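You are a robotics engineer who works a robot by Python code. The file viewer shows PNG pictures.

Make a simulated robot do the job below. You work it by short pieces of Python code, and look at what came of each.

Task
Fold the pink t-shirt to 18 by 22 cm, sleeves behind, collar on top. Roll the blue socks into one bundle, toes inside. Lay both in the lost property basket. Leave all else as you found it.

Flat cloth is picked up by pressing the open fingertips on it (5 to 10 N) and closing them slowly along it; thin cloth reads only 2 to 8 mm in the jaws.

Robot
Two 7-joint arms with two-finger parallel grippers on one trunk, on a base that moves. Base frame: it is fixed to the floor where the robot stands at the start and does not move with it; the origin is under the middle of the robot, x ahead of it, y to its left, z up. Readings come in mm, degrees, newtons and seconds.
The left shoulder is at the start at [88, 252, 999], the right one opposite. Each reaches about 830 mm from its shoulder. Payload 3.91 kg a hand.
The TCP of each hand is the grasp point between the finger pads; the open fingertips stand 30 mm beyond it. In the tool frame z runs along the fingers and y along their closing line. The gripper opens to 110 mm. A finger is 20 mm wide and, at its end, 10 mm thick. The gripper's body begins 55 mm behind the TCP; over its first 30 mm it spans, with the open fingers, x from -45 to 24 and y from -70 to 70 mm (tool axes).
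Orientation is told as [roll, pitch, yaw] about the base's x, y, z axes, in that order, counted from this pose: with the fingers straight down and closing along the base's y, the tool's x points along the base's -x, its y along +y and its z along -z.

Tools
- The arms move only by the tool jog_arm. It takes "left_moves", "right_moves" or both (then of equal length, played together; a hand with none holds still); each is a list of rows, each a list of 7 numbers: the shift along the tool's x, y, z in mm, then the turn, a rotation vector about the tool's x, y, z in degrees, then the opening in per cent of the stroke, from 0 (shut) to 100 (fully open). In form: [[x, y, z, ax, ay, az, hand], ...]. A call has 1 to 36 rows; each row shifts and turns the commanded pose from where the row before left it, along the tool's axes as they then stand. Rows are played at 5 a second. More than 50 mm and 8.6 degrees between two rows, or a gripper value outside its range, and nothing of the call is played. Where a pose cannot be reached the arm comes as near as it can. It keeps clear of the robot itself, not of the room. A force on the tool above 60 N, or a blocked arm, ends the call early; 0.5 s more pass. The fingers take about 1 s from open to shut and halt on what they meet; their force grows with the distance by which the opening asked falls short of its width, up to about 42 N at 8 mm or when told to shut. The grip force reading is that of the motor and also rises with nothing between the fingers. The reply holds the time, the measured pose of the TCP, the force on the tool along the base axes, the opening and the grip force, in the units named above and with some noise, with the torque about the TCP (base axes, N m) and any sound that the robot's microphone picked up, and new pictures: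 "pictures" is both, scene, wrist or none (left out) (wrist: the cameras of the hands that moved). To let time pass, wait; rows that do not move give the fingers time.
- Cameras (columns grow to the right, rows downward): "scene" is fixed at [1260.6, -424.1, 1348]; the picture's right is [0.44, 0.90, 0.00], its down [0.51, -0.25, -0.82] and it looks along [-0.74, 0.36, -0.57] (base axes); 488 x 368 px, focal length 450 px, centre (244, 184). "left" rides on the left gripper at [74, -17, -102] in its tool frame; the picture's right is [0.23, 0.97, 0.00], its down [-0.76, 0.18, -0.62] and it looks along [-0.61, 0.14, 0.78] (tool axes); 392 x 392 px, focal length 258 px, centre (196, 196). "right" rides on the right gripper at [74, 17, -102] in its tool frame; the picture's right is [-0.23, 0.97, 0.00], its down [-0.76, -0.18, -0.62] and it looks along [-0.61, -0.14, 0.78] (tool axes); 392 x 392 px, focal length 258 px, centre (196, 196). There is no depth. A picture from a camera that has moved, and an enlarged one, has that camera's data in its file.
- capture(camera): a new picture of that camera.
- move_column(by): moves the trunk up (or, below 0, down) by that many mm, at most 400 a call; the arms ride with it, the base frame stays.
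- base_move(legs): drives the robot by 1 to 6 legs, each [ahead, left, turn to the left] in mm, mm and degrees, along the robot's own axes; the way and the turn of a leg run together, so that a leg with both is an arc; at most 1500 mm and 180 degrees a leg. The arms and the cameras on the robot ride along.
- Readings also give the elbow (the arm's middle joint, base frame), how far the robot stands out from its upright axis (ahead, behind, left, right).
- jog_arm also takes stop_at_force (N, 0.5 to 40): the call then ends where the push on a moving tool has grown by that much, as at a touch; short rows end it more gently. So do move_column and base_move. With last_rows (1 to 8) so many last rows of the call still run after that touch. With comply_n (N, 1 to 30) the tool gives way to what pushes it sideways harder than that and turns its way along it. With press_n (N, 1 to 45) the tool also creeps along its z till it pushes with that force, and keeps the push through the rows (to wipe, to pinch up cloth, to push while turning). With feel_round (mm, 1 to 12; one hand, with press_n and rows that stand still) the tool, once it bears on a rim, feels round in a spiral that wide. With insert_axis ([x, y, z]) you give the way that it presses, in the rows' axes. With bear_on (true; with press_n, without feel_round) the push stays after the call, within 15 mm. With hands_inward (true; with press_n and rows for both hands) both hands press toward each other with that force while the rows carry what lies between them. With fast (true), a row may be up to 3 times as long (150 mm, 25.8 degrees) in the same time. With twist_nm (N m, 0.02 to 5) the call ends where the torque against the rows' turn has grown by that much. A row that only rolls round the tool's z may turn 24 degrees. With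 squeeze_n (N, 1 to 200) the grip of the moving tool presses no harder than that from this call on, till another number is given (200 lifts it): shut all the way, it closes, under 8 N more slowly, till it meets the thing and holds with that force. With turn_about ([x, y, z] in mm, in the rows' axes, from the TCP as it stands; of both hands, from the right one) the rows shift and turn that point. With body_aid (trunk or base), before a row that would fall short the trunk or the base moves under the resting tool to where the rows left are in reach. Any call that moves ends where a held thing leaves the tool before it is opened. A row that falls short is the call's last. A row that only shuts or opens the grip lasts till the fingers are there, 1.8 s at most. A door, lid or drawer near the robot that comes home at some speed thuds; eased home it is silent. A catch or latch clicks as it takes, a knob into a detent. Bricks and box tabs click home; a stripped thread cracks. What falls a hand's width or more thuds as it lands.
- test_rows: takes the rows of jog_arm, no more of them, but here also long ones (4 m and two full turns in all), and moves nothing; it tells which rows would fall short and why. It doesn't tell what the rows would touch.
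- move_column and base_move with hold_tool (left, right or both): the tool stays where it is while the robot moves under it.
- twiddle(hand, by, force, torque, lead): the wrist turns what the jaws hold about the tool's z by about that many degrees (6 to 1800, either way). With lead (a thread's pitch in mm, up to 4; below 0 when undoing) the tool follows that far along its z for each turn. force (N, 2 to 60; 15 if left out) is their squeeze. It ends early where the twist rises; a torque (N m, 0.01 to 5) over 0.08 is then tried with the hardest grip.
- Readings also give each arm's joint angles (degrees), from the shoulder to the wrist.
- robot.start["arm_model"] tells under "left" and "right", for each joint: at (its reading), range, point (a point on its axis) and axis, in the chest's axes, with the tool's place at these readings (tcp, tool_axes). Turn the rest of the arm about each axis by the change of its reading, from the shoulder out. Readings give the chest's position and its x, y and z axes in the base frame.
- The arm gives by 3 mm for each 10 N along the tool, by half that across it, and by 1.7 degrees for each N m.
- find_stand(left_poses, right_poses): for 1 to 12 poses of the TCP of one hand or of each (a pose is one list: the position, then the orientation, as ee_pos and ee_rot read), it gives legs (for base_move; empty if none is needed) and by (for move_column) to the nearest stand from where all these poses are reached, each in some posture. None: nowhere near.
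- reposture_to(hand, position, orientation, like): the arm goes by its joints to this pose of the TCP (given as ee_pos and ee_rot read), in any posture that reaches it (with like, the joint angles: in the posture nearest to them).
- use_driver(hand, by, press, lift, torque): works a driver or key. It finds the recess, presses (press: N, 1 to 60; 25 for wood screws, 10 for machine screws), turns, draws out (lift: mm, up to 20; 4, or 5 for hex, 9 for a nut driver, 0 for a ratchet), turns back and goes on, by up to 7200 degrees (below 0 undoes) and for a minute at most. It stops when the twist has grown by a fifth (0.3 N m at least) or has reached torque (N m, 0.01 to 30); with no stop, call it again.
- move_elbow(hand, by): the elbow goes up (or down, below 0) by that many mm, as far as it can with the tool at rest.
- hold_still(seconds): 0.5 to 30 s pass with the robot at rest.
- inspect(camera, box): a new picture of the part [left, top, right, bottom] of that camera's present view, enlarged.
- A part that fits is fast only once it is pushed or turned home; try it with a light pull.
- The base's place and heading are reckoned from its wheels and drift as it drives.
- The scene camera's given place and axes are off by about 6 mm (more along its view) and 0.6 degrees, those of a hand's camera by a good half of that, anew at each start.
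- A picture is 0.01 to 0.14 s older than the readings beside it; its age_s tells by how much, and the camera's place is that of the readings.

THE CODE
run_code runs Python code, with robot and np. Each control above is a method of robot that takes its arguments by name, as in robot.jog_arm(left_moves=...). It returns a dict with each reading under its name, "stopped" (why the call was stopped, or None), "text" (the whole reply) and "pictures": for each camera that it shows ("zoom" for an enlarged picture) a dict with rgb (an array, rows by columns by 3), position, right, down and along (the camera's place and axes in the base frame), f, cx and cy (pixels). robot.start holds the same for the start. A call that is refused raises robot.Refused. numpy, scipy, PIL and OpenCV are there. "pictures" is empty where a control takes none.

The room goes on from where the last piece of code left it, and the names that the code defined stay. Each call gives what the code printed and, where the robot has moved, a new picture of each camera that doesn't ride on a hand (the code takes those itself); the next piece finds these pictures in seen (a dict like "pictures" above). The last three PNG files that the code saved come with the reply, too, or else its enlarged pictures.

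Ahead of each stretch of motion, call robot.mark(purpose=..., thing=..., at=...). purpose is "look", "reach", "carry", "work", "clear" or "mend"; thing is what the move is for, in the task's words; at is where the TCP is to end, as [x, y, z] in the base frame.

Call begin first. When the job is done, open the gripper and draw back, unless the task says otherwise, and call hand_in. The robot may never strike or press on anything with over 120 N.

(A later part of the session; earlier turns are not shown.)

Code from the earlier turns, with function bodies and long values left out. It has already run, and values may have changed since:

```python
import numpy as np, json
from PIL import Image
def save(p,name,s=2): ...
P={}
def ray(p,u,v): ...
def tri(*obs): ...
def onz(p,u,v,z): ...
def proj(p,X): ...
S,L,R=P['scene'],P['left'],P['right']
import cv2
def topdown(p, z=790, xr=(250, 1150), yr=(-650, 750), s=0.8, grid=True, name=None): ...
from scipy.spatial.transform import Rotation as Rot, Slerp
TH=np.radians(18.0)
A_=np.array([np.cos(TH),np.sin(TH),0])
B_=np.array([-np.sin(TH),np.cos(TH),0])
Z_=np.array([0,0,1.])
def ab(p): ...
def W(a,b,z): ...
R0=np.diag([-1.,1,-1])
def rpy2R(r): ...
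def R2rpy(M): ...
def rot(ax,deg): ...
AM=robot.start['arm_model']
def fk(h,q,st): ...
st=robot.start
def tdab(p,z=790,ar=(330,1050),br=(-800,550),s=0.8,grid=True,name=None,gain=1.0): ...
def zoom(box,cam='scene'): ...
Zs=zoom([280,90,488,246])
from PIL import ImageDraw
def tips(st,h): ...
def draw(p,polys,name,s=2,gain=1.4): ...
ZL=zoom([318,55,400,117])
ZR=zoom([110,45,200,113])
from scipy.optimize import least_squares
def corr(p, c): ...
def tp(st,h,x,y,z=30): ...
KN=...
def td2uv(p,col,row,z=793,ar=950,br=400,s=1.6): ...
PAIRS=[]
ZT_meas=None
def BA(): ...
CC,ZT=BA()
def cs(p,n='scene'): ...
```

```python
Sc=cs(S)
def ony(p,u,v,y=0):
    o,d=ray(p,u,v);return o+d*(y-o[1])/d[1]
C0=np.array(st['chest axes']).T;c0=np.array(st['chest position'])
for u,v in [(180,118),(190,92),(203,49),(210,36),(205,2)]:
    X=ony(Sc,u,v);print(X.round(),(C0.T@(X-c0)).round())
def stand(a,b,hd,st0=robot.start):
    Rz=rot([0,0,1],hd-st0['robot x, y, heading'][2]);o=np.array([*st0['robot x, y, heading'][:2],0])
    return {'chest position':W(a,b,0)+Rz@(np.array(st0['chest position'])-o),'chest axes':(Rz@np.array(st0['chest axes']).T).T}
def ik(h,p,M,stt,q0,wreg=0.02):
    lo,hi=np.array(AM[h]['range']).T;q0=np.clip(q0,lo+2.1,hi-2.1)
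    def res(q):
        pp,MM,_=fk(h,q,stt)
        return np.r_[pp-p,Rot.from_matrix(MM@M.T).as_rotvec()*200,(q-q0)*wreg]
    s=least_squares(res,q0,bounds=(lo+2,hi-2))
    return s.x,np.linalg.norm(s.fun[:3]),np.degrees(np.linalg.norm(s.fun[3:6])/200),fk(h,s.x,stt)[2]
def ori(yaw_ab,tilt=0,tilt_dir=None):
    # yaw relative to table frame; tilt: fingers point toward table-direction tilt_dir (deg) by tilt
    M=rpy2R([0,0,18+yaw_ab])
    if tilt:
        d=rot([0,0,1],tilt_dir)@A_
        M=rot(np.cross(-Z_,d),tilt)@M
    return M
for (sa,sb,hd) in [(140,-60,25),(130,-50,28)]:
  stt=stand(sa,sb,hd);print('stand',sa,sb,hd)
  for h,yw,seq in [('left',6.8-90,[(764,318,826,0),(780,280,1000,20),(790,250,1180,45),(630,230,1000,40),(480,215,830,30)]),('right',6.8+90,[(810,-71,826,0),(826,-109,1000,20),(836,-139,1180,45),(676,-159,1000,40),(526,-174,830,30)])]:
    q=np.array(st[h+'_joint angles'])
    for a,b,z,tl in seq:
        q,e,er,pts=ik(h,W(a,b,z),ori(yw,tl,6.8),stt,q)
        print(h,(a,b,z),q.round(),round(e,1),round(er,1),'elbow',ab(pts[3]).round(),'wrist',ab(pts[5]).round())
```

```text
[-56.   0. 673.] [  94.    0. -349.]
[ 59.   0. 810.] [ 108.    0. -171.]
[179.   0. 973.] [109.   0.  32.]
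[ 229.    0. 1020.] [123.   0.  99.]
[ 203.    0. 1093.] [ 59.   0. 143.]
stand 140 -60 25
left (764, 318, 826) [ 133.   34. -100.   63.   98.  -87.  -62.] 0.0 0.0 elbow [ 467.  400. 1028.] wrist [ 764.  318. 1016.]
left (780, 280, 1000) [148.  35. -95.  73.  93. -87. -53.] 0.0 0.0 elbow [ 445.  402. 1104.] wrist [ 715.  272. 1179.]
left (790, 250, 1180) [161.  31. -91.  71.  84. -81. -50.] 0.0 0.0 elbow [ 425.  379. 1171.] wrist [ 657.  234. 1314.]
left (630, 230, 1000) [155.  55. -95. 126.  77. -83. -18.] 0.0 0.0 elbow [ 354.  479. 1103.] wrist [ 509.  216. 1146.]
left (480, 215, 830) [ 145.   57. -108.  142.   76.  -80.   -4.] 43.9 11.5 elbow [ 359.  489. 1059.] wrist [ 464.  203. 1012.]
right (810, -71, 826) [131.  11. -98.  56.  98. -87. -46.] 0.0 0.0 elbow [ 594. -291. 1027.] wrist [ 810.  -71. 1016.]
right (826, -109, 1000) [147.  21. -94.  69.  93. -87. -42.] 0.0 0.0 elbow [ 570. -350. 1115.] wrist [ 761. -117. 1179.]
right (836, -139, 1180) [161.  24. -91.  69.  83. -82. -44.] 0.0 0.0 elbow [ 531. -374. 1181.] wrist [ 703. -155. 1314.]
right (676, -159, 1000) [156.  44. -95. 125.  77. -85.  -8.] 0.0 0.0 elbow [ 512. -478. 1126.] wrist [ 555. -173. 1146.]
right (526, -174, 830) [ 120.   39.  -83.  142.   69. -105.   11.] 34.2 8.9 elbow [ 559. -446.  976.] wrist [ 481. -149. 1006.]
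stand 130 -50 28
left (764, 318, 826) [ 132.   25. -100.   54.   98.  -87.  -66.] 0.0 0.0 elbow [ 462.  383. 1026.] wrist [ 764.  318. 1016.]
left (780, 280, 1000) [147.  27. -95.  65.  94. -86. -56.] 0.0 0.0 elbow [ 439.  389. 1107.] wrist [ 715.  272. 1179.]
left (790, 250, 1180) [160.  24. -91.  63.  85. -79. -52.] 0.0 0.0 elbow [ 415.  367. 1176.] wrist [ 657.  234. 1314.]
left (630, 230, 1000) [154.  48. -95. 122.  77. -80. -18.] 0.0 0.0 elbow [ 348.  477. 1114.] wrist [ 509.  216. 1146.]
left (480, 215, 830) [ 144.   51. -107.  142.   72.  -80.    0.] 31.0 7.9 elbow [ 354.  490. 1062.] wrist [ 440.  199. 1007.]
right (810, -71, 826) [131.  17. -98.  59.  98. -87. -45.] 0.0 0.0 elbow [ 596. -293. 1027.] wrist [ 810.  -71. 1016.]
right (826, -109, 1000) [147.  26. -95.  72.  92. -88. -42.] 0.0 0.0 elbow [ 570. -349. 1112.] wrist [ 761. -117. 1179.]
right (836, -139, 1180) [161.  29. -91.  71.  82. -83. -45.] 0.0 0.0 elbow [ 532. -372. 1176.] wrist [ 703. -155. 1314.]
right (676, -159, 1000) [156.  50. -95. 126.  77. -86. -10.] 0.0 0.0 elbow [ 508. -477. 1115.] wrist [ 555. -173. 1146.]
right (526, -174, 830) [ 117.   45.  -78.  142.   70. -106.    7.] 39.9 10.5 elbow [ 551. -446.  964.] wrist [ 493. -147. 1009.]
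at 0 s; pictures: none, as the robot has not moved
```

```python
for (sa,sb,hd) in [(110,-120,20),(90,-120,22)]:
  stt=stand(sa,sb,hd);print('stand',sa,sb,hd)
  for h,yw,seq in [('left',-90,[(586,297,826,0),(520,260,1000,0),(430,220,1180,0),(430,220,1180,20),(430,220,1170,40),(600,215,1020,10),(780,207,835,0),(780,207,830,-15),(460,130,826,0)]),('right',90,[(632,-92,826,0),(540,-130,1000,0),(430,-172,1180,0),(430,-172,1180,20),(430,-172,1170,40),(600,-177,1020,10),(780,-185,835,0),(780,-185,830,-15),(524,-185,826,0)])]:
    q=np.array(st[h+'_joint angles'])
    for a,b,z,tl in seq:
        q,e,er,pts=ik(h,W(a,b,z),ori(yw,tl,0),stt,q)
        print(h,(a,b,z,tl),q.round(),round(e,1),round(er,1),'elbow',ab(pts[3]).round(),'wrist',ab(pts[5]).round())
```

```text
stand 110 -120 20
left (586, 297, 826, 0) [ 140.   71. -104.  108.   94.  -88.  -56.] 0.0 0.0 elbow [ 316.  445. 1026.] wrist [ 586.  297. 1016.]
left (520, 260, 1000, 0) [ 159.   70.  -94.  114.  112. -110.  -45.] 0.0 0.0 elbow [ 300.  443. 1075.] wrist [ 520.  260. 1190.]
left (430, 220, 1180, 0) [ 168.   66.  -74.  112.  134. -113.  -27.] 45.1 16.4 elbow [ 296.  432. 1116.] wrist [ 414.  240. 1327.]
left (430, 220, 1180, 20) [ 168.   68.  -66.  117.  122. -113.  -31.] 24.3 10.1 elbow [ 281.  439. 1108.] wrist [ 359.  239. 1329.]
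left (430, 220, 1170, 40) [ 168.   71.  -59.  126.  112. -113.  -31.] 2.8 1.3 elbow [ 269.  445. 1101.] wrist [ 308.  223. 1312.]
left (600, 215, 1020, 10) [ 145.   58.  -78.  105.  101. -108.  -42.] 0.0 0.0 elbow [ 369.  410. 1072.] wrist [ 567.  215. 1207.]
left (780, 207, 835, 0) [127.  31. -88.  56.  90. -93. -68.] 0.0 0.0 elbow [ 485.  296. 1009.] wrist [ 780.  207. 1025.]
left (780, 207, 830, -15) [ 127.   12.  -90.   16.   90. -106.  -88.] 0.1 0.0 elbow [ 521.  189. 1007.] wrist [ 829.  207. 1014.]
left (460, 130, 826, 0) [125.  62. -85. 141.  93. -93. -13.] 0.0 0.0 elbow [364. 423. 999.] wrist [ 460.  130. 1016.]
right (632, -92, 826, 0) [133.  10. -96.  87.  97. -85. -12.] 0.0 0.0 elbow [ 541. -386. 1037.] wrist [ 632.  -92. 1016.]
right (540, -130, 1000, 0) [150.  18. -84. 102. 115. -98.  -1.] 0.0 0.0 elbow [ 508. -432. 1135.] wrist [ 540. -130. 1190.]
right (430, -172, 1180, 0) [ 168.   20.  -69.   97.  138. -113.    7.] 1.9 0.8 elbow [ 444. -447. 1224.] wrist [ 430. -174. 1368.]
right (430, -172, 1180, 20) [ 168.   20.  -63.  107.  123. -113.   11.] 5.3 2.2 elbow [ 441. -450. 1225.] wrist [ 367. -179. 1354.]
right (430, -172, 1170, 40) [ 168.   21.  -60.  119.  108. -113.   15.] 7.7 3.5 elbow [ 440. -452. 1226.] wrist [ 314. -184. 1311.]
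right (600, -177, 1020, 10) [ 143.   24.  -75.  101.  101. -107.   -8.] 0.0 0.0 elbow [ 513. -462. 1103.] wrist [ 567. -177. 1207.]
right (780, -185, 835, 0) [127.  10. -87.  53.  89. -93. -45.] 0.0 0.0 elbow [ 543. -382. 1008.] wrist [ 780. -185. 1025.]
right (780, -185, 830, -15) [ 127.   -9.  -86.   11.   92. -105.  -67.] 1.8 0.5 elbow [ 530. -274. 1007.] wrist [ 826. -186. 1014.]
right (524, -185, 826, 0) [120.  29. -81. 122.  89. -98.   5.] 0.0 0.0 elbow [ 519. -491.  974.] wrist [ 524. -185. 1016.]
stand 90 -120 22
left (586, 297, 826, 0) [ 138.   64. -104.  101.   95.  -87.  -57.] 0.0 0.0 elbow [ 311.  437. 1030.] wrist [ 586.  297. 1016.]
left (520, 260, 1000, 0) [ 157.   64.  -94.  108.  111. -108.  -47.] 0.0 0.0 elbow [ 289.  436. 1086.] wrist [ 520.  260. 1190.]
left (430, 220, 1180, 0) [ 168.   61.  -77.  107.  131. -113.  -31.] 39.2 14.6 elbow [ 275.  426. 1129.] wrist [ 413.  239. 1332.]
left (430, 220, 1180, 20) [ 168.   64.  -70.  113.  119. -113.  -34.] 17.7 7.4 elbow [ 262.  433. 1123.] wrist [ 360.  234. 1337.]
left (430, 220, 1170, 40) [ 168.   67.  -64.  123.  108. -110.  -33.] 0.0 0.0 elbow [ 245.  443. 1112.] wrist [ 308.  220. 1316.]
left (600, 215, 1020, 10) [ 146.   53.  -81.   99.  100. -105.  -46.] 0.0 0.0 elbow [ 354.  400. 1082.] wrist [ 567.  215. 1207.]
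left (780, 207, 835, 0) [128.  21. -90.  40.  91. -92. -75.] 0.0 0.0 elbow [ 475.  255. 1013.] wrist [ 780.  207. 1025.]
left (780, 207, 830, -15) [ 127.    7.  -92.   11.   92. -102.  -90.] 15.0 4.0 elbow [ 494.  173. 1008.] wrist [ 801.  204. 1016.]
left (460, 130, 826, 0) [127.  57. -88. 136.  93. -92. -16.] 0.0 0.0 elbow [ 347.  417. 1006.] wrist [ 460.  130. 1016.]
right (632, -92, 826, 0) [133.  12. -97.  85.  97. -86. -14.] 0.0 0.0 elbow [ 530. -383. 1036.] wrist [ 632.  -92. 1016.]
right (540, -130, 1000, 0) [150.  20. -85. 100. 115. -98.  -3.] 0.0 0.0 elbow [ 497. -430. 1133.] wrist [ 540. -130. 1190.]
right (430, -172, 1180, 0) [ 168.   22.  -71.   96.  137. -113.    5.] 3.2 1.3 elbow [ 434. -447. 1221.] wrist [ 430. -176. 1367.]
right (430, -172, 1180, 20) [ 168.   23.  -65.  106.  122. -113.    9.] 5.4 2.3 elbow [ 432. -451. 1222.] wrist [ 367. -179. 1354.]
right (430, -172, 1170, 40) [ 168.   23.  -63.  119.  107. -113.   13.] 6.7 3.1 elbow [ 430. -454. 1222.] wrist [ 313. -182. 1311.]
right (600, -177, 1020, 10) [ 144.   26.  -76.   99.  100. -106.  -11.] 0.0 0.0 elbow [ 501. -460. 1103.] wrist [ 567. -177. 1207.]
right (780, -185, 835, 0) [127.  10. -88.  48.  89. -93. -48.] 0.0 0.0 elbow [ 532. -368. 1009.] wrist [ 780. -185. 1025.]
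right (780, -185, 830, -15) [ 127.   -6.  -88.   11.   93. -104.  -68.] 7.1 1.9 elbow [ 520. -273. 1007.] wrist [ 816. -189. 1015.]
right (524, -185, 826, 0) [122.  32. -83. 120.  90. -96.   2.] 0.0 0.0 elbow [ 506. -491.  984.] wrist [ 524. -185. 1016.]
at 0 s; pictures: none, as the robot has not moved
```

```python
from scipy.interpolate import PchipInterpolator, CubicSpline
ST=dict(robot.start)
def upd(r):
    global ST
    for k,v in r.items():
        if k not in('pictures','text'): ST[k]=v
    return r
def pose(h): return np.array(ST[h+'_ee_pos'],float),rpy2R(ST[h+'_ee_rot'])
def rep(r=None):
    if r is not None and r.get('stopped'): print('STOPPED',r['stopped'])
    for h in('left','right'):
        p,M=pose(h);e=R2rpy(rot([0,0,1],-18)@M)
        print(h,'ab',ab(p).round(1),'rpy',e.round(1),'w',ST[h+'_width'],'gf',ST[h+'_grip_force'],'F',np.round(ab(ST[h+'_wrist_force']),1),'elb',ab(ST[h+'_elbow']).round(),'q',np.round(ST[h+'_joint angles']))
    x,y,hd=ST['robot x, y, heading'];print('base',ab([x,y,0]).round()[:2],hd,'t',ST['time'],'chest',np.round(ab(ST['chest position'])))
def leg_to(a,b,hd):
    x,y,h0=ST['robot x, y, heading'];d=rot([0,0,1],-h0)@(W(a,b,0)-[x,y,0]);th=np.radians(hd-h0)
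    if abs(th)<1e-3: v=d[:2]
    else:
        V=np.array([[np.sin(th),-(1-np.cos(th))],[1-np.cos(th),np.sin(th)]])/th;v=np.linalg.solve(V,d[:2])
    return [float(v[0]),float(v[1]),float(hd-h0)]
def ease(u,e=0.2):
    # trapezoid speed profile
    if e<=0:return u
    v=1/(1-e);u=np.asarray(u,float)
    return np.where(u<e,v*u*u/(2*e),np.where(u>1-e,1-v*(1-u)**2/(2*e),v*(u-e/2)))
def sample(h,wps,n,ts=None,e=0.2,start=None):
    # wps: (pos, R, opening mm); returns n poses
    p0,M0=pose(h) if start is None else start[:2]
    w0=OPEN[h] if start is None else start[2]
    Ps=np.array([p0]+[w[0] for w in wps]);Ms=[M0]+[w[1] for w in wps];Os=[w0]+[w[2] for w in wps]
    if ts is None:
        d=[max(np.linalg.norm(Ps[i+1]-Ps[i]),np.degrees(Rot.from_matrix(Ms[i].T@Ms[i+1]).magnitude())*4,1e-3) for i in range(len(wps))]
        ts=np.cumsum(d)
    ts=np.r_[0,ts]/ts[-1]
    u=np.clip(ease(np.arange(1,n+1)/n,e),0,1)
    pp=PchipInterpolator(ts,Ps)(u);MM=Slerp(ts,Rot.from_matrix(Ms))(u).as_matrix();oo=np.interp(u,ts,Os)
    return list(zip(pp,MM,oo))
def torows(h,seq,start=None):
    p,M=pose(h) if start is None else start[:2];rows=[]
    for q,N,o in seq:
        rows.append([*(M.T@(q-p)),*np.degrees(Rot.from_matrix(M.T@N).as_rotvec()),float(np.clip(o/1.1,0,100))]);p,M=q,N
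    return [[round(float(x),3) for x in r] for r in rows]
OPEN={'left':110.,'right':110.}
def plan(left=None,right=None,n=None,ts=None,e=0.2,vmax=42,wmax=8.0):
    for m in ([n] if n else range(2,37)):
        out={h+'_moves':torows(h,sample(h,w,m,ts,e)) for h,w in(('left',left),('right',right)) if w}
        a=np.concatenate([np.array(v) for v in out.values()])
        if n or (np.linalg.norm(a[:,:3],axis=1).max()<=vmax and np.linalg.norm(a[:,3:6],axis=1).max()<=wmax): return out
    raise Exception('too long')
def run(rows,**k):
    r=upd(robot.jog_arm(**rows,**k))
    for h in('left','right'):
        if h+'_moves' in rows: OPEN[h]=rows[h+'_moves'][-1][6]*1.1
    rep(r);return r
def test(rows):
    r=robot.test_rows(**rows);print(r['text']);return r
def mark(p,t,at): robot.mark(purpose=p,thing=t,at=[float(x) for x in at])
lg=leg_to(80,-115,20);print(lg)
mark('reach','pink t-shirt',W(586,297,826))
r=upd(robot.base_move(legs=[lg]));print(r['text']);rep(r)
```

```text
[98.44308969071767, -102.12396629203728, 20.1]
time: 1.9
left_ee_pos: [468.5, 339.4, 940.0]
left_ee_rot: [-0.1, 0.3, 20.3]
left_wrist_force: [-0.4, -0.3, -0.1]
left_ft_torque: [0.04, -0.05, 0.0]
left_width: 110.0
left_grip_force: 0.0
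left_joint angles: [150.3, 55.2, -97.6, 110.8, 107.8, -96.9, 55.7]
left_elbow: [204.1, 493.0, 1085.0]
right_ee_pos: [577.8, -119.8, 1018.0]
right_ee_rot: [-0.2, 0.3, 20.3]
right_wrist_force: [0.1, 0.1, 0.1]
right_ft_torque: [-0.03, 0.01, -0.01]
right_width: 110.0
right_grip_force: 0.2
right_joint angles: [155.2, 45.7, -86.9, 114.3, 119.5, -103.1, 72.5]
right_elbow: [566.0, -415.9, 1126.1]
trunk travel left (down, up): [-259.0, 256.0]
robot x, y, heading: [108.7, -83.9, 20.2]
stands out: [530.0, 320.0, 580.0, 540.0]
chest position: [181.8, -57.9, 1011.2]
chest axes: [[0.7607, 0.2818, -0.5848], [-0.3472, 0.9378, 0.0003], [0.5485, 0.2028, 0.8112]]
left ab [550.5 178.  940. ] rpy [-0.1  0.3  2.3] w 110.0 gf 0.0 F [-0.5 -0.2 -0.1] elb [ 346.  406. 1085.] q [150.  55. -98. 111. 108. -97.  56.]
right ab [ 512.5 -292.5 1018. ] rpy [-0.2  0.3  2.3] w 110.0 gf 0.2 F [0.1 0.1 0.1] elb [ 410. -570. 1126.] q [ 155.   46.  -87.  114.  120. -103.   72.]
base [  77. -113.] 20.2 t 1.9 chest [ 155. -111. 1011.]
at 2 s; pictures: scene
```

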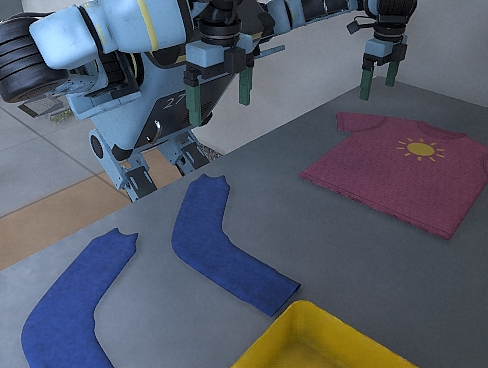

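```python
def around(X,w=82):
    uv=proj(Sc,X);h=w*368/488
    l=np.clip(uv[0]-w/2,0,488-w);t=np.clip(uv[1]-h/2,0,368-h)
    return zoom([l,t,l+w,t+h])
ZL2=around(pose('left')[0]);ZR2=around(pose('right')[0],100)
draw(cs(ZL2),tips(ST,'left'),'z0.png');draw(cs(ZR2),tips(ST,'right'),'z1.png')
R2=robot.capture(camera='right')['pictures']['right'];L2=robot.capture(camera='left')['pictures']['left']
a=tdab(cs(R2,'right'),z=ZT+3,gain=1.2);Image.fromarray(a).save('t0.png')
O=np.array([723,-97.5]);tt=np.array([-0.118,0.993]);nn=np.array([0.993,0.118])
gL=O-90*nn+408*tt;gR=O-90*nn+16*tt;print(gL,gR)
def longrows(h,wps): return torows(h,wps)
wl=[(W(*gL,880),ori(-83.2),50),(W(*gL,826),ori(-83.2),50),(W(520,260,1000),ori(-87,20,0),0),(W(425,215,1150),ori(-90,40,0),0),(W(600,215,1010),ori(-90,20,0),0),(W(785,215,832),ori(-90,5,0),0)]
wr=[(W(*gR,880),ori(96.8),50),(W(*gR,826),ori(96.8),50),(W(540,-130,1000),ori(93,20,0),0),(W(425,-177,1150),ori(90,40,0),0),(W(600,-177,1010),ori(90,20,0),0),(W(785,-177,832),ori(90,5,0),0)]
r=test({'left_moves':torows('left',wl),'right_moves':torows('right',wr)})
```

```text
[585.486 297.024] [631.742 -92.232]
right hand would fall short: row 4, 5 (row 4: the arm would meet the robot's body; short by 163.0 mm and 17.0 degrees; another posture of the arm reaches the last pose; with body_aid the robot looks for a place from which the rows are in reach)
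at 2 s; pictures: scene, z0.png, z1.png, t0.png
```

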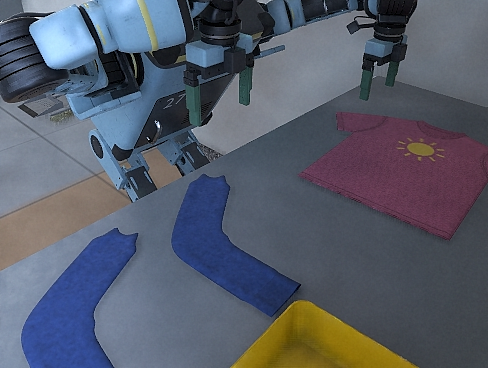

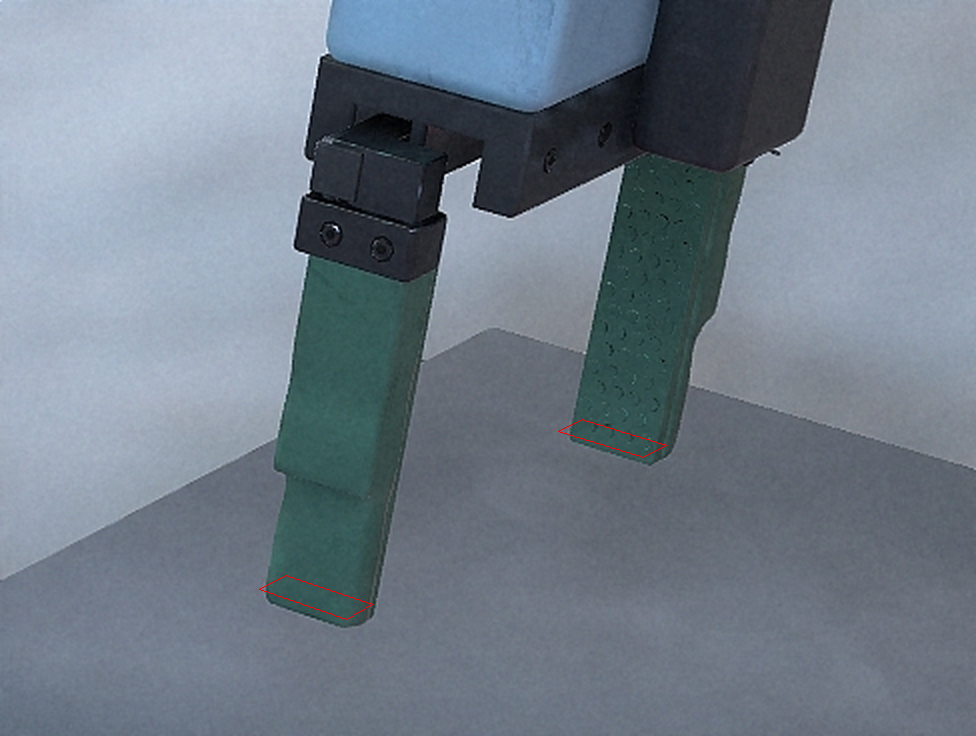

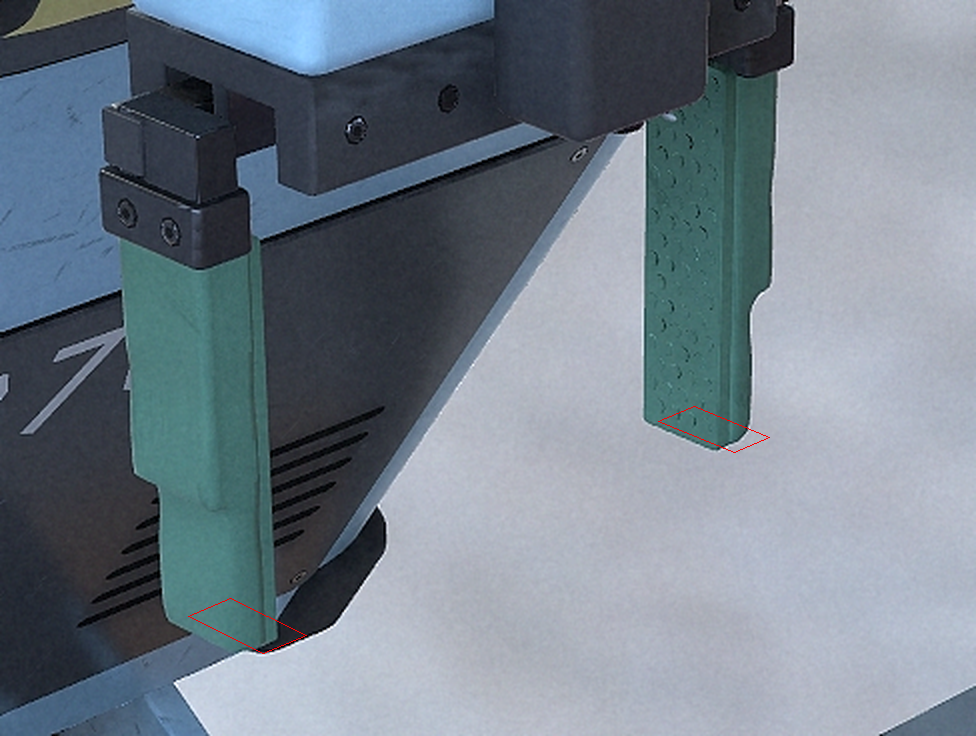

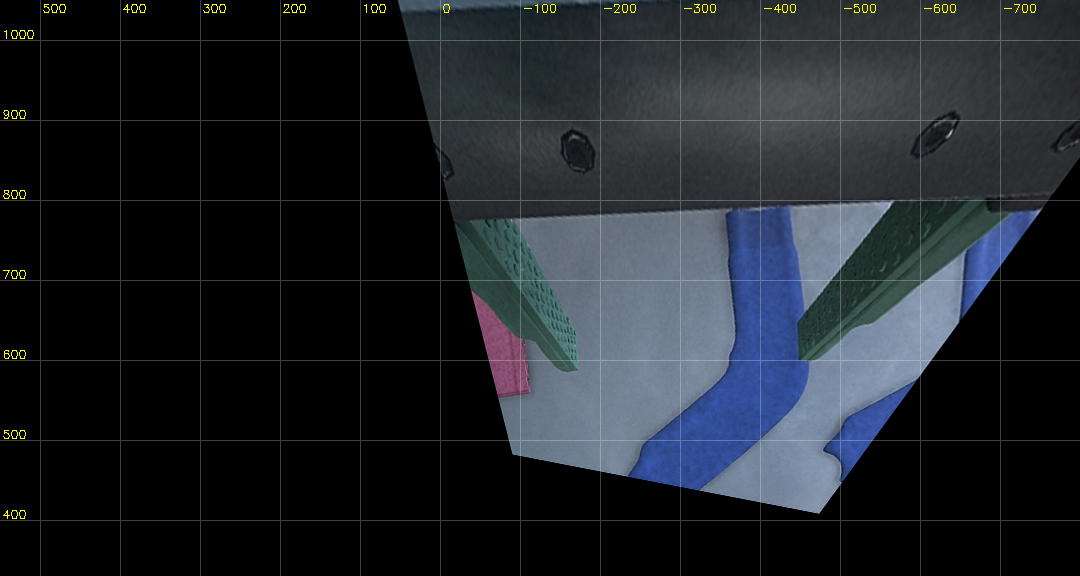

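```python
for a_,tl,db in [(470,40,0),(500,40,0),(530,40,0),(450,20,0),(480,20,0),(510,20,0),(450,10,0),(450,20,-60),(440,30,-120)]:
    wl=[(W(*gL,880),ori(-83.2),50),(W(*gL,826),ori(-83.2),50),(W(550,260+db/2,1000),ori(-87,tl/2,0),0),(W(a_,215+db,1155),ori(-90,tl,0),0),(W(620,215+db/2,1010),ori(-90,tl/2,0),0),(W(785,215,832),ori(-90,5,0),0)]
    wr=[(W(*gR,880),ori(96.8),50),(W(*gR,826),ori(96.8),50),(W(570,-130+db/2,1000),ori(93,tl/2,0),0),(W(a_,-177+db,1155),ori(90,tl,0),0),(W(620,-177+db/2,1010),ori(90,tl/2,0),0),(W(785,-177,832),ori(90,5,0),0)]
    print(a_,tl,db,end=': ');r=test({'left_moves':torows('left',wl),'right_moves':torows('right',wr)})
```

```text
470 40 0: right hand would fall short: row 4, 5 (row 4: the arm would meet the robot's body; short by 126.0 mm and 13.0 degrees; another posture of the arm reaches the last pose; with body_aid the robot looks for a place from which the rows are in reach)
500 40 0: right hand would fall short: row 4, 5 (row 4: the arm would meet the robot's body; short by 110.0 mm and 13.0 degrees; another posture of the arm reaches the last pose; with body_aid the robot looks for a place from which the rows are in reach)
530 40 0: right hand would fall short: row 4, 5 (row 4: the arm would meet the robot's body; short by 96.0 mm and 12.0 degrees; another posture of the arm reaches the last pose; with body_aid the robot looks for a place from which the rows are in reach)
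450 20 0: left hand would fall short: row 4 (row 4: joint 1, 6 at its end (1 is at the shoulder); short by 11.0 mm and 0.0 degrees; another posture of the arm reaches the last pose; with body_aid the robot looks for a place from which the rows are in reach)
right hand would fall short: row 4, 5 (row 4: the arm would meet the robot's body; short by 121.0 mm and 6.0 degrees; another posture of the arm reaches the last pose; with body_aid the robot looks for a place from which the rows are in reach)
480 20 0: right hand would fall short: row 4, 5 (row 4: the arm would meet the robot's body; short by 103.0 mm and 6.0 degrees; another posture of the arm reaches the last pose; with body_aid the robot looks for a place from which the rows are in reach)
510 20 0: right hand would fall short: row 4, 5 (row 4: the arm would meet the robot's body; short by 86.0 mm and 6.0 degrees; another posture of the arm reaches the last pose; with body_aid the robot looks for a place from which the rows are in reach)
450 10 0: left hand would fall short: row 4 (row 4: joint 1, 6 at its end (1 is at the shoulder); short by 49.0 mm and 1.0 degrees; another posture of the arm reaches the last pose; with body_aid the robot looks for a place from which the rows are in reach)
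right hand would fall short: row 4, 5 (row 4: the arm would meet the robot's body; short by 108.0 mm and 3.0 degrees; another posture of the arm reaches the last pose; with body_aid the robot looks for a place from which the rows are in reach)
450 20 -60: right hand would fall short: row 4, 5 (row 4: the arm would meet the robot's body; short by 134.0 mm and 6.0 degrees; another posture of the arm reaches the last pose; with body_aid the robot looks for a place from which the rows are in reach)
440 30 -120: left hand would fall short: row 4, 5 (row 4: the arm would meet the robot's body; short by 68.0 mm and 5.0 degrees; another posture of the arm reaches the last pose; with body_aid the robot looks for a place from which the rows are in reach)
right hand would fall short: row 4, 5 (row 4: the arm would meet the robot's body; short by 157.0 mm and 10.0 degrees; another posture of the arm reaches the last pose; with body_aid the robot looks for a place from which the rows are in reach)
at 2 s; pictures: scene
```

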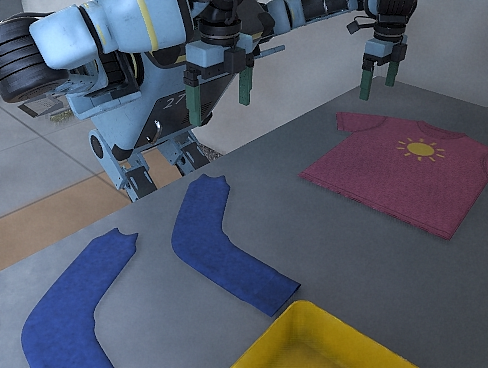

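```python
import re
def ok(h,wps):
    t=robot.test_rows(**{h+'_moves':torows(h,wps)})['text']
    if 'fall short' not in t: return 'ok'
    m=re.search(r'\(row (\d+): (.*?); short by ([\d.]+) mm',t)
    return (m.group(1)+':'+('B' if 'body' in m.group(2) else 'J' if 'joint' in m.group(2) else 'R')+m.group(3)[:-2]) if m else t
for tl in (20,40):
  print('tilt',tl)
  for a_ in (450,520,590,660):
    print(a_,[(b_,ok('right',[(W(*gR,826),ori(96.8),50),(W(640,b_,950),ori(93,tl/2,0),0),(W(a_,b_,1155),ori(90,tl,0),0)])) for b_ in (-100,-180,-260,-320)],
      [(b_,ok('left',[(W(*gL,826),ori(-83.2),50),(W(600,b_,950),ori(-87,tl/2,0),0),(W(a_,b_,1155),ori(-90,tl,0),0)])) for b_ in (290,210,130,70)])
```

```text
tilt 20
450 [(-100, '3:B128'), (-180, '3:B125'), (-260, '3:B20'), (-320, 'ok')] [(290, '3:J41'), (210, '3:J9'), (130, '3:B8'), (70, '3:B67')]
520 [(-100, '3:B82'), (-180, '3:B79'), (-260, 'ok'), (-320, 'ok')] [(290, 'ok'), (210, 'ok'), (130, 'ok'), (70, 'ok')]
590 [(-100, '3:B21'), (-180, 'ok'), (-260, 'ok'), (-320, 'ok')] [(290, 'ok'), (210, 'ok'), (130, 'ok'), (70, 'ok')]
660 [(-100, 'ok'), (-180, 'ok'), (-260, 'ok'), (-320, 'ok')] [(290, 'ok'), (210, 'ok'), (130, 'ok'), (70, 'ok')]
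tilt 40
450 [(-100, '3:B128'), (-180, '3:B144'), (-260, '3:B100'), (-320, 'ok')] [(290, 'ok'), (210, 'ok'), (130, 'ok'), (70, '3:B89')]
520 [(-100, '3:B104'), (-180, '3:B99'), (-260, 'ok'), (-320, 'ok')] [(290, 'ok'), (210, 'ok'), (130, '3:B4'), (70, '3:B44')]
590 [(-100, '3:B62'), (-180, '3:B55'), (-260, 'ok'), (-320, 'ok')] [(290, 'ok'), (210, 'ok'), (130, 'ok'), (70, 'ok')]
660 [(-100, 'ok'), (-180, 'ok'), (-260, 'ok'), (-320, 'ok')] [(290, 'ok'), (210, 'ok'), (130, 'ok'), (70, 'ok')]
at 2 s; pictures: scene
```

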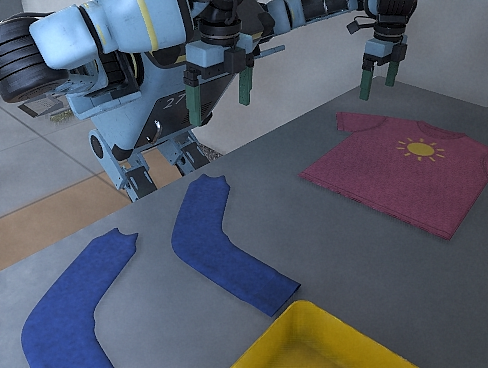

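```python
def ori2(yaw,fw=0,side=0):
    # side: fingers toward the left (about a), then fw: fingers forward (about b)
    return rot(B_,-fw)@rot(A_,side)@ori(yaw)
print(ab(ori2(90,20,30)[:,2]).round(2))
for a_ in (425,450):
  for fw,sd in [(0,30),(0,45),(15,30),(15,40),(30,30),(30,40)]:
    o=[]
    for b_ in (-180,-200):
        o.append(ok('right',[(W(*gR,826),ori(96.8),50),(W(590,-150,980),ori2(93,fw/2,sd*0.7),0),(W(a_,b_,1155),ori2(90,fw,sd),0),(W(610,b_,1000),ori2(90,fw/2,sd*0.6),0),(W(785,b_,832),ori2(90,5,0),0)]))
    for sl in (0,-15,-30):
        o.append(ok('left',[(W(*gL,826),ori(-83.2),50),(W(540,240,980),ori2(-87,fw/2,sl*0.7),0),(W(a_,200,1155),ori2(-90,fw,sl),0),(W(610,200,1000),ori2(-90,fw/2,sl*0.6),0),(W(785,200,832),ori2(-90,5,0),0)]))
    print(a_,fw,sd,o)
```

```text
[ 0.3   0.5  -0.81]
425 0 30 ['3:B58', '3:B60', '3:J81', '3:J6', 'ok']
425 0 45 ['3:B49', '3:B37', '3:J81', '3:J6', 'ok']
425 15 30 ['3:B88', '3:B65', '3:J37', 'ok', 'ok']
425 15 40 ['3:B59', '3:B54', '3:J37', 'ok', 'ok']
425 30 30 ['3:B123', '3:B97', 'ok', 'ok', 'ok']
425 30 40 ['3:B58', '3:B58', 'ok', 'ok', 'ok']
450 0 30 ['3:B40', '3:B37', '3:J69', 'ok', 'ok']
450 0 45 ['3:B25', '3:B13', '3:J69', 'ok', 'ok']
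450 15 30 ['3:B55', '3:B47', '3:J22', 'ok', 'ok']
450 15 40 ['3:B41', '3:B24', '3:J22', 'ok', 'ok']
450 30 30 ['3:B96', '3:B46', 'ok', 'ok', 'ok']
450 30 40 ['3:B38', '3:B32', 'ok', 'ok', 'ok']
at 2 s; pictures: scene
```

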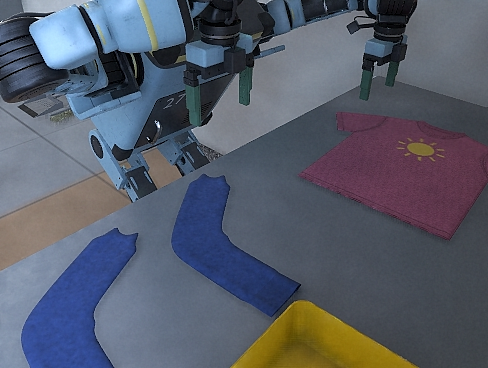

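```python
def PP(p,M): return [float(x) for x in p]+[float(x) for x in R2rpy(M)]
for ah,fw,sd,aend in [(430,20,0,785),(430,20,25,785),(450,15,25,790),(430,0,0,770)]:
    lp=[PP(W(*gL,826),ori(-83.2)),PP(W(ah,205,1155),ori2(-90,fw,-sd/2)),PP(W(aend,205,832),ori2(-90,5,0)),PP(W(aend-300,130,826),ori2(-90))]
    rp=[PP(W(*gR,826),ori(96.8)),PP(W(ah,-187,1155),ori2(90,fw,sd)),PP(W(aend,-187,832),ori2(90,5,0)),PP(W(aend-240,-187,826),ori2(90))]
    r=robot.find_stand(left_poses=lp,right_poses=rp);print(ah,fw,sd,r['text'] if r else None)
    r=robot.find_stand(left_poses=lp[1:2],right_poses=rp[1:2]);print('   hang only',r['text'] if r else None)
```

```text
430 20 0 legs: [[75.0, 75.0, 0.0]]
by: -100.0
   hang only legs: []
by: 200.0
430 20 25 legs: [[75.0, 75.0, 0.0]]
by: -100.0
   hang only legs: [[0.0, 75.0, 0.0]]
by: 0.0
450 15 25 legs: [[75.0, 75.0, 0.0]]
by: -100.0
   hang only legs: []
by: 100.0
430 0 0 legs: [[75.0, 75.0, 0.0]]
by: 200.0
   hang only legs: []
by: 200.0
at 2 s; pictures: scene
```

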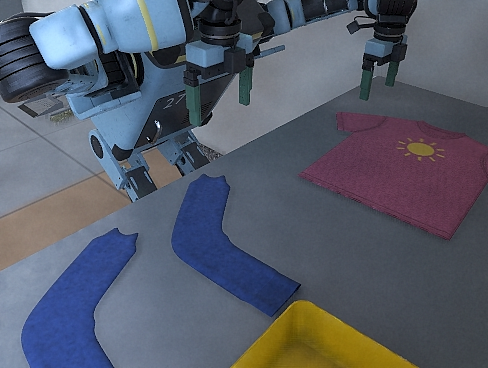

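```python
mark('reach','pink t-shirt',W(*gL,826))
rows=plan(left=[(W(*gL,855),ori(-83.2),50)],right=[(W(*gR,855),ori(96.8),50)])
print(len(rows['left_moves']));test(rows)
r=run(rows,pictures='wrist')
L3=r['pictures']['left'];R3=r['pictures']['right']
def both(ar,br,s=2,z=None,name='t0.png',Lp=None,Rp=None,gain=1.2):
    z=z or ZT+4
    Lp=Lp or robot.capture(camera='left')['pictures']['left'];Rp=Rp or robot.capture(camera='right')['pictures']['right']
    a=tdab(cs(Lp,'left'),z=z,ar=ar,br=br[0],s=s,gain=gain);b=tdab(cs(Rp,'right'),z=z,ar=ar,br=br[1],s=s,gain=gain)
    Image.fromarray(np.hstack([a,b])).save(name)
both((480,760),((150,400),(-180,70)),Lp=L3,Rp=R3)
def wr(name='w.png',s=1.5):
    a=[robot.capture(camera=c)['pictures'][c]['rgb'] for c in('left','right')]
    im=Image.fromarray(np.hstack(a));im.resize((int(im.width*s),int(im.height*s)),Image.LANCZOS).save(name)
wr()
```

```text
15
every row is in reach
left ab [585.1 297.  854.7] rpy [ -0.1  -0.1 -83.1] w 50.0 gf 0.0 F [ 0.  -0.2 -0.3] elb [ 311.  438. 1032.] q [138.  66. -99. 101.  96. -92. -50.]
right ab [630.9 -92.1 855.4] rpy [ 0.3  0.  96.8] w 50.0 gf 0.0 F [ 0.  -0.2  0.1] elb [ 514. -377. 1034.] q [132.  10. -90.  80.  96. -92. -24.]
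base [  78. -114.] 20.2 t 5.2 chest [ 155. -111. 1012.]
at 5 s; pictures: scene, t0.png, w.png
```

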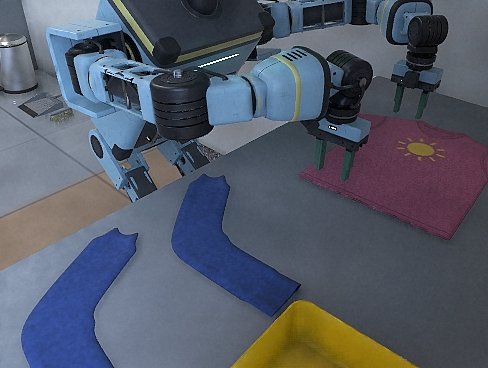

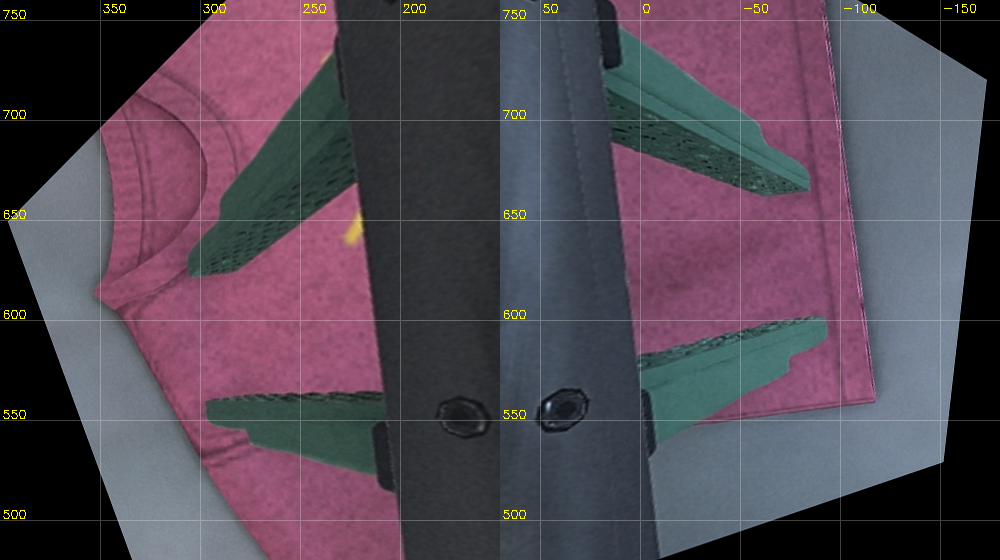

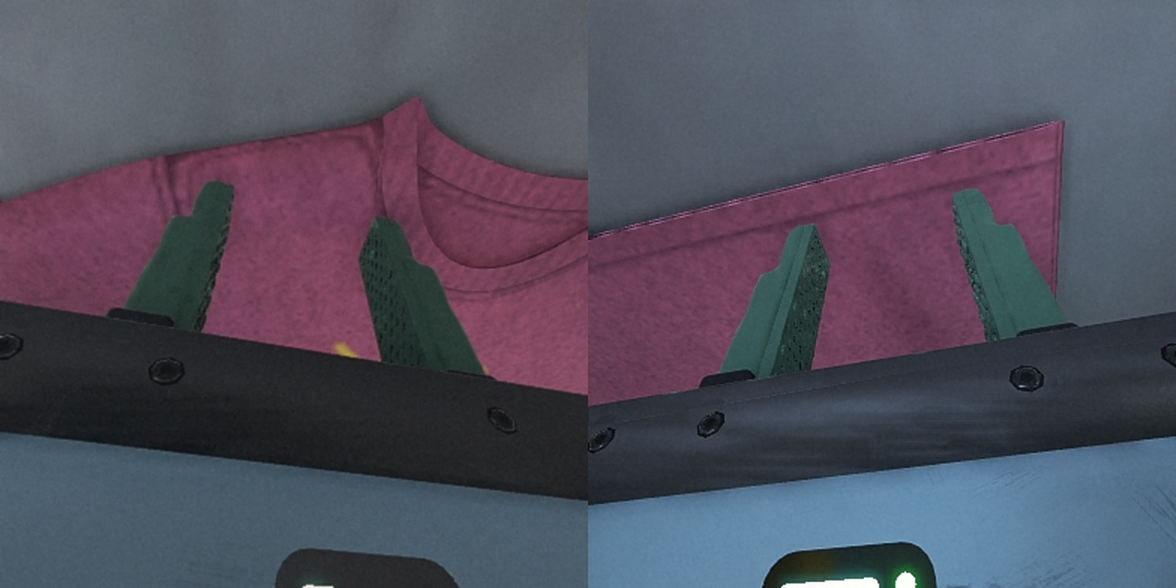

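```python
def pinch_rows(w0,nstill=6,nclose=10,w1=0):
    return [[0,0,0,0,0,0,w0/1.1]]*nstill+[[0,0,0,0,0,0,(w0+(w1-w0)*(i+1)/nclose)/1.1] for i in range(nclose)]+[[0,0,0,0,0,0,w1/1.1]]*2
r=run(plan(left=[(W(*gL,833),ori(-83.2),50)],right=[(W(*gR,833),ori(96.8),50)],n=3))
mark('work','pink t-shirt',W(*gL,824))
r=run({'left_moves':pinch_rows(50,8),'right_moves':pinch_rows(50,8)},press_n=7);print(r['text'])
wr()
save(zoom([280,90,488,246]),'z0.png')
```

```text
left ab [585.9 297.5 833.3] rpy [  0.2   0.1 -83.3] w 50.0 gf 0.1 F [0.  0.  0.2] elb [ 310.  438. 1024.] q [136.  66. -99. 101.  94. -89. -50.]
right ab [631.8 -92.3 833.2] rpy [-0.5  0.1 96.8] w 50.0 gf 0.0 F [0.3 0.1 0.3] elb [ 514. -379. 1022.] q [130.  10. -92.  82.  93. -90. -23.]
base [  78. -114.] 20.2 t 6.3 chest [ 155. -111. 1012.]
left ab [585.5 296.4 830.2] rpy [  0.7   0.2 -83.6] w 3.7 gf 42.1 F [0.  0.1 7. ] elb [ 311.  439. 1022.] q [135.  66. -99. 102.  93. -89. -50.]
right ab [631.5 -92.2 827.3] rpy [-0.6 -0.3 96.8] w 4.8 gf 5.1 F [-0.   1.2  7.3] elb [ 515. -380. 1017.] q [129.  10. -91.  82.  93. -89. -23.]
base [  78. -114.] 20.2 t 15.4 chest [ 154. -112. 1012.]
time: 15.4
left_ee_pos: [465.3, 462.8, 830.2]
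left_ee_rot: [0.7, 0.2, -65.6]
left_wrist_force: [0.0, 0.1, 7.0]
left_mean force: [-0.06, -0.04, 6.79]
left_ft_torque: [0.0, -0.01, -0.03]
left_width: 3.7
left_grip_force: 42.1
left_joint angles: [135.1, 65.8, -98.7, 101.6, 93.3, -88.7, -50.4]
left_elbow: [160.1, 513.1, 1022.0]
right_ee_pos: [629.1, 107.5, 827.3]
right_ee_rot: [-0.6, -0.3, 114.8]
right_wrist_force: [-0.4, 1.1, 7.3]
right_mean force: [-0.03, 0.18, 6.62]
right_ft_torque: [-0.01, 0.04, -0.01]
right_width: 4.8
right_grip_force: 5.1
right_joint angles: [128.7, 10.4, -91.2, 81.6, 92.6, -89.2, -23.3]
right_elbow: [607.0, -201.9, 1017.2]
left joints allow a turn about the tool's z of: [120.0, -220.0]
right joints allow a turn about the tool's z of: [190.0, -140.0]
trunk travel left (down, up): [-259.0, 256.0]
robot x, y, heading: [109.0, -84.1, 20.2]
stands out: [600.0, 320.0, 610.0, 340.0]
chest position: [180.7, -58.6, 1011.9]
chest axes: [[0.7617, 0.2824, -0.5832], [-0.3475, 0.9377, 0.0002], [0.5469, 0.2025, 0.8123]]
at 15 s; pictures: scene, w.png, z0.png
```

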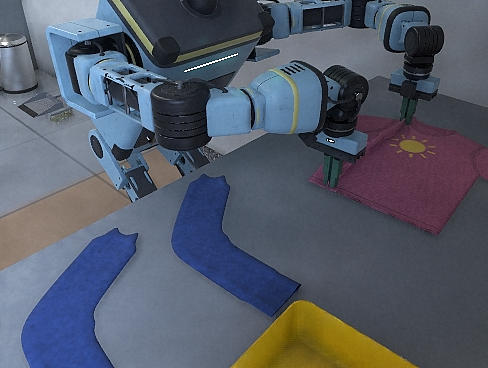

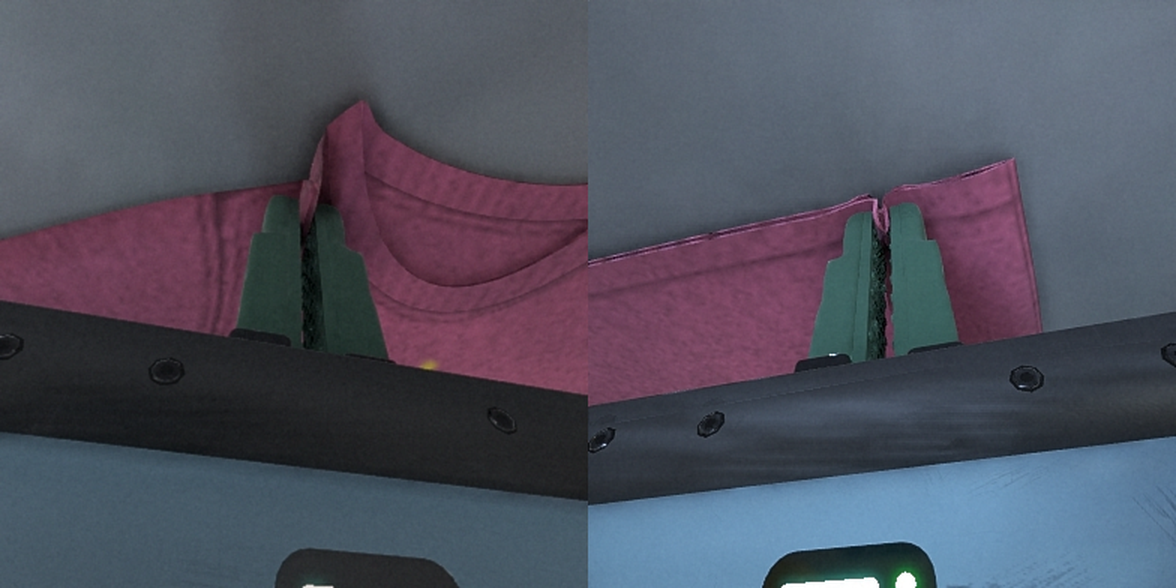

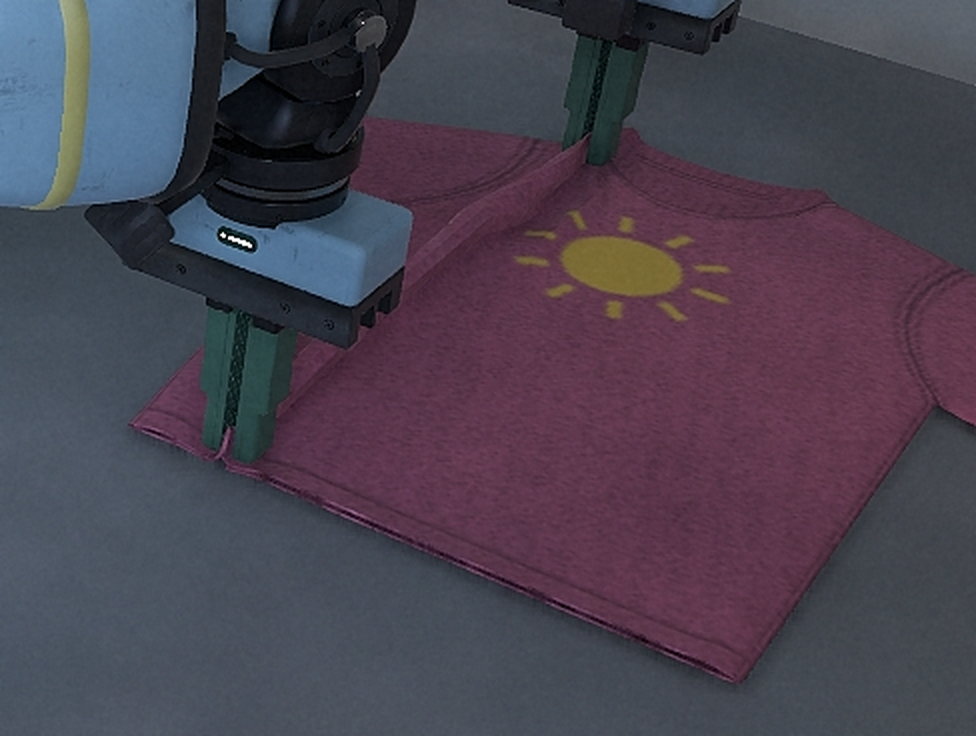

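```python
r=upd(robot.capture(camera='right'));rep()
save(around(pose('right')[0]-[0,0,25],82),'z0.png')
save(zoom([150,95,240,185],'right'),'z1.png')
```

```text
left ab [585.5 296.4 830.2] rpy [  0.7   0.2 -83.6] w 3.7 gf 42.1 F [0.  0.1 7. ] elb [ 311.  439. 1022.] q [135.  66. -99. 102.  93. -89. -50.]
right ab [631.5 -92.2 827.3] rpy [-0.6 -0.3 96.8] w 4.8 gf 5.1 F [-0.   1.2  7.3] elb [ 515. -380. 1017.] q [129.  10. -91.  82.  93. -89. -23.]
base [  78. -114.] 20.2 t 15.4 chest [ 154. -112. 1012.]
at 15 s; pictures: z0.png, z1.png
```

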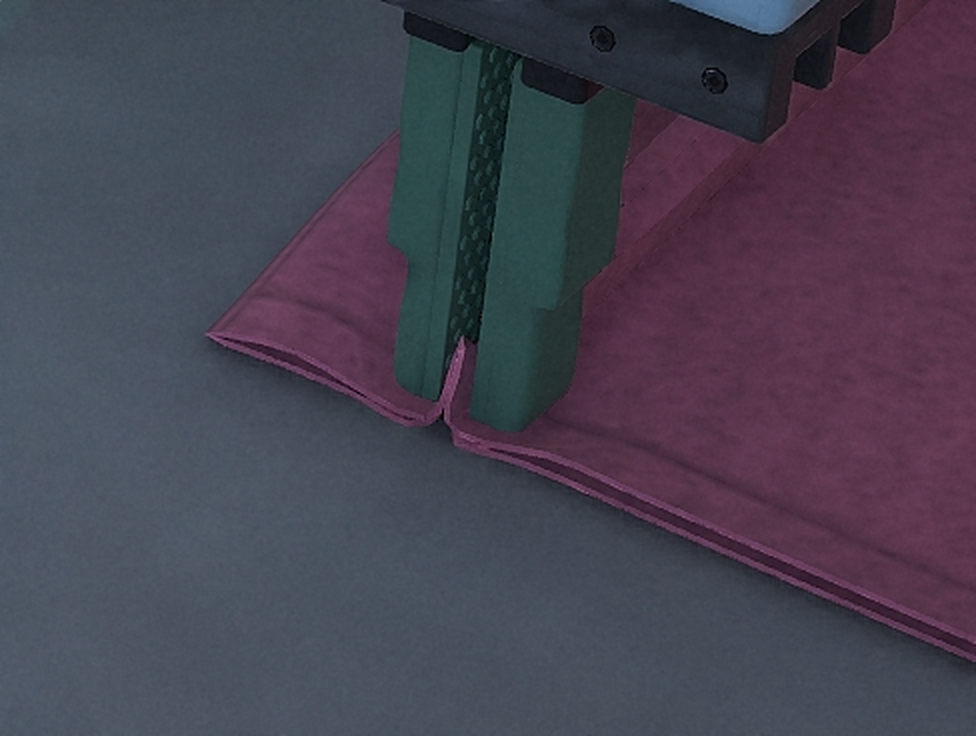

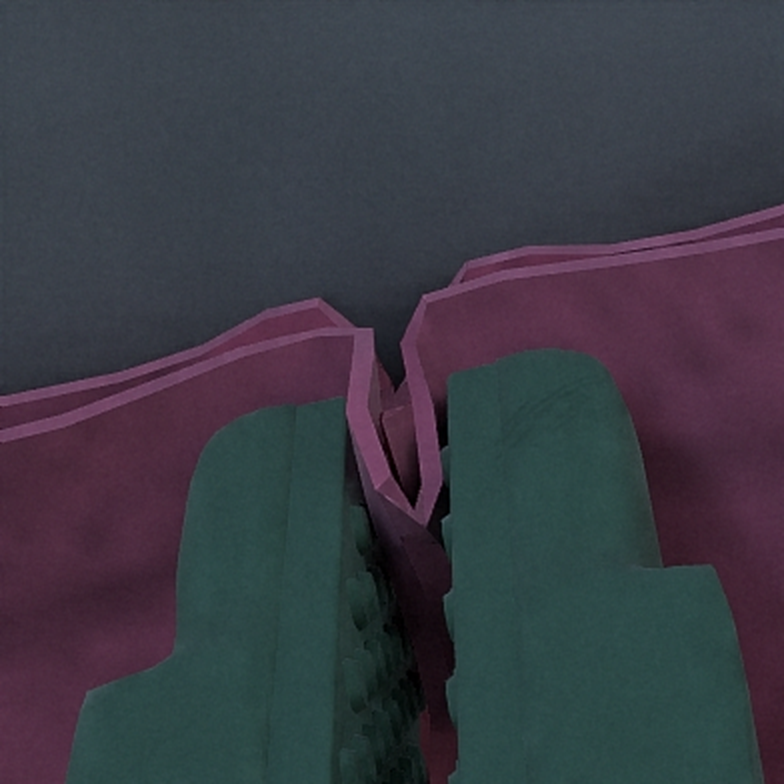

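```python
mark('work','pink t-shirt',W(560,255,950))
def pair(c,ang,z,d=392):
    t=np.array([-np.sin(np.radians(ang)),np.cos(np.radians(ang))]);c=np.array(c,float)
    return W(*(c+t*d/2),z+1.5),W(*(c-t*d/2),z-1.5)
pl,pr=pair((605,85),5,960)
pl0,pr0=pair((608,102),6.8,860)
rows=plan(left=[(pl0,ori(-83.2),0),(pl,ori(-85),0)],right=[(pr0,ori(96.8),0),(pr,ori(95),0)],vmax=25)
for k in rows: rows[k]=[[0,0,0,0,0,0,0]]*2+rows[k]
r=run(rows)
save(zoom([250,40,488,220]),'z0.png');wr()
```

```text
left ab [589.2 281.5 958.1] rpy [ -0.4  -0.1 -84.5] w 3.7 gf 42.1 F [-0.  -0.7 -0.5] elb [ 328.  422. 1065.] q [ 146.   60.  -92.   95.  102. -105.  -50.]
right ab [ 623.5 -109.4  955. ] rpy [ 0.3  0.4 95.2] w 3.2 gf 41.9 F [ 0.6  0.2 -0.6] elb [ 504. -386. 1082.] q [ 140.   11.  -84.   79.  102. -101.  -23.]
base [  78. -114.] 20.2 t 17.7 chest [ 155. -111. 1011.]
at 18 s; pictures: scene, z0.png, w.png
```

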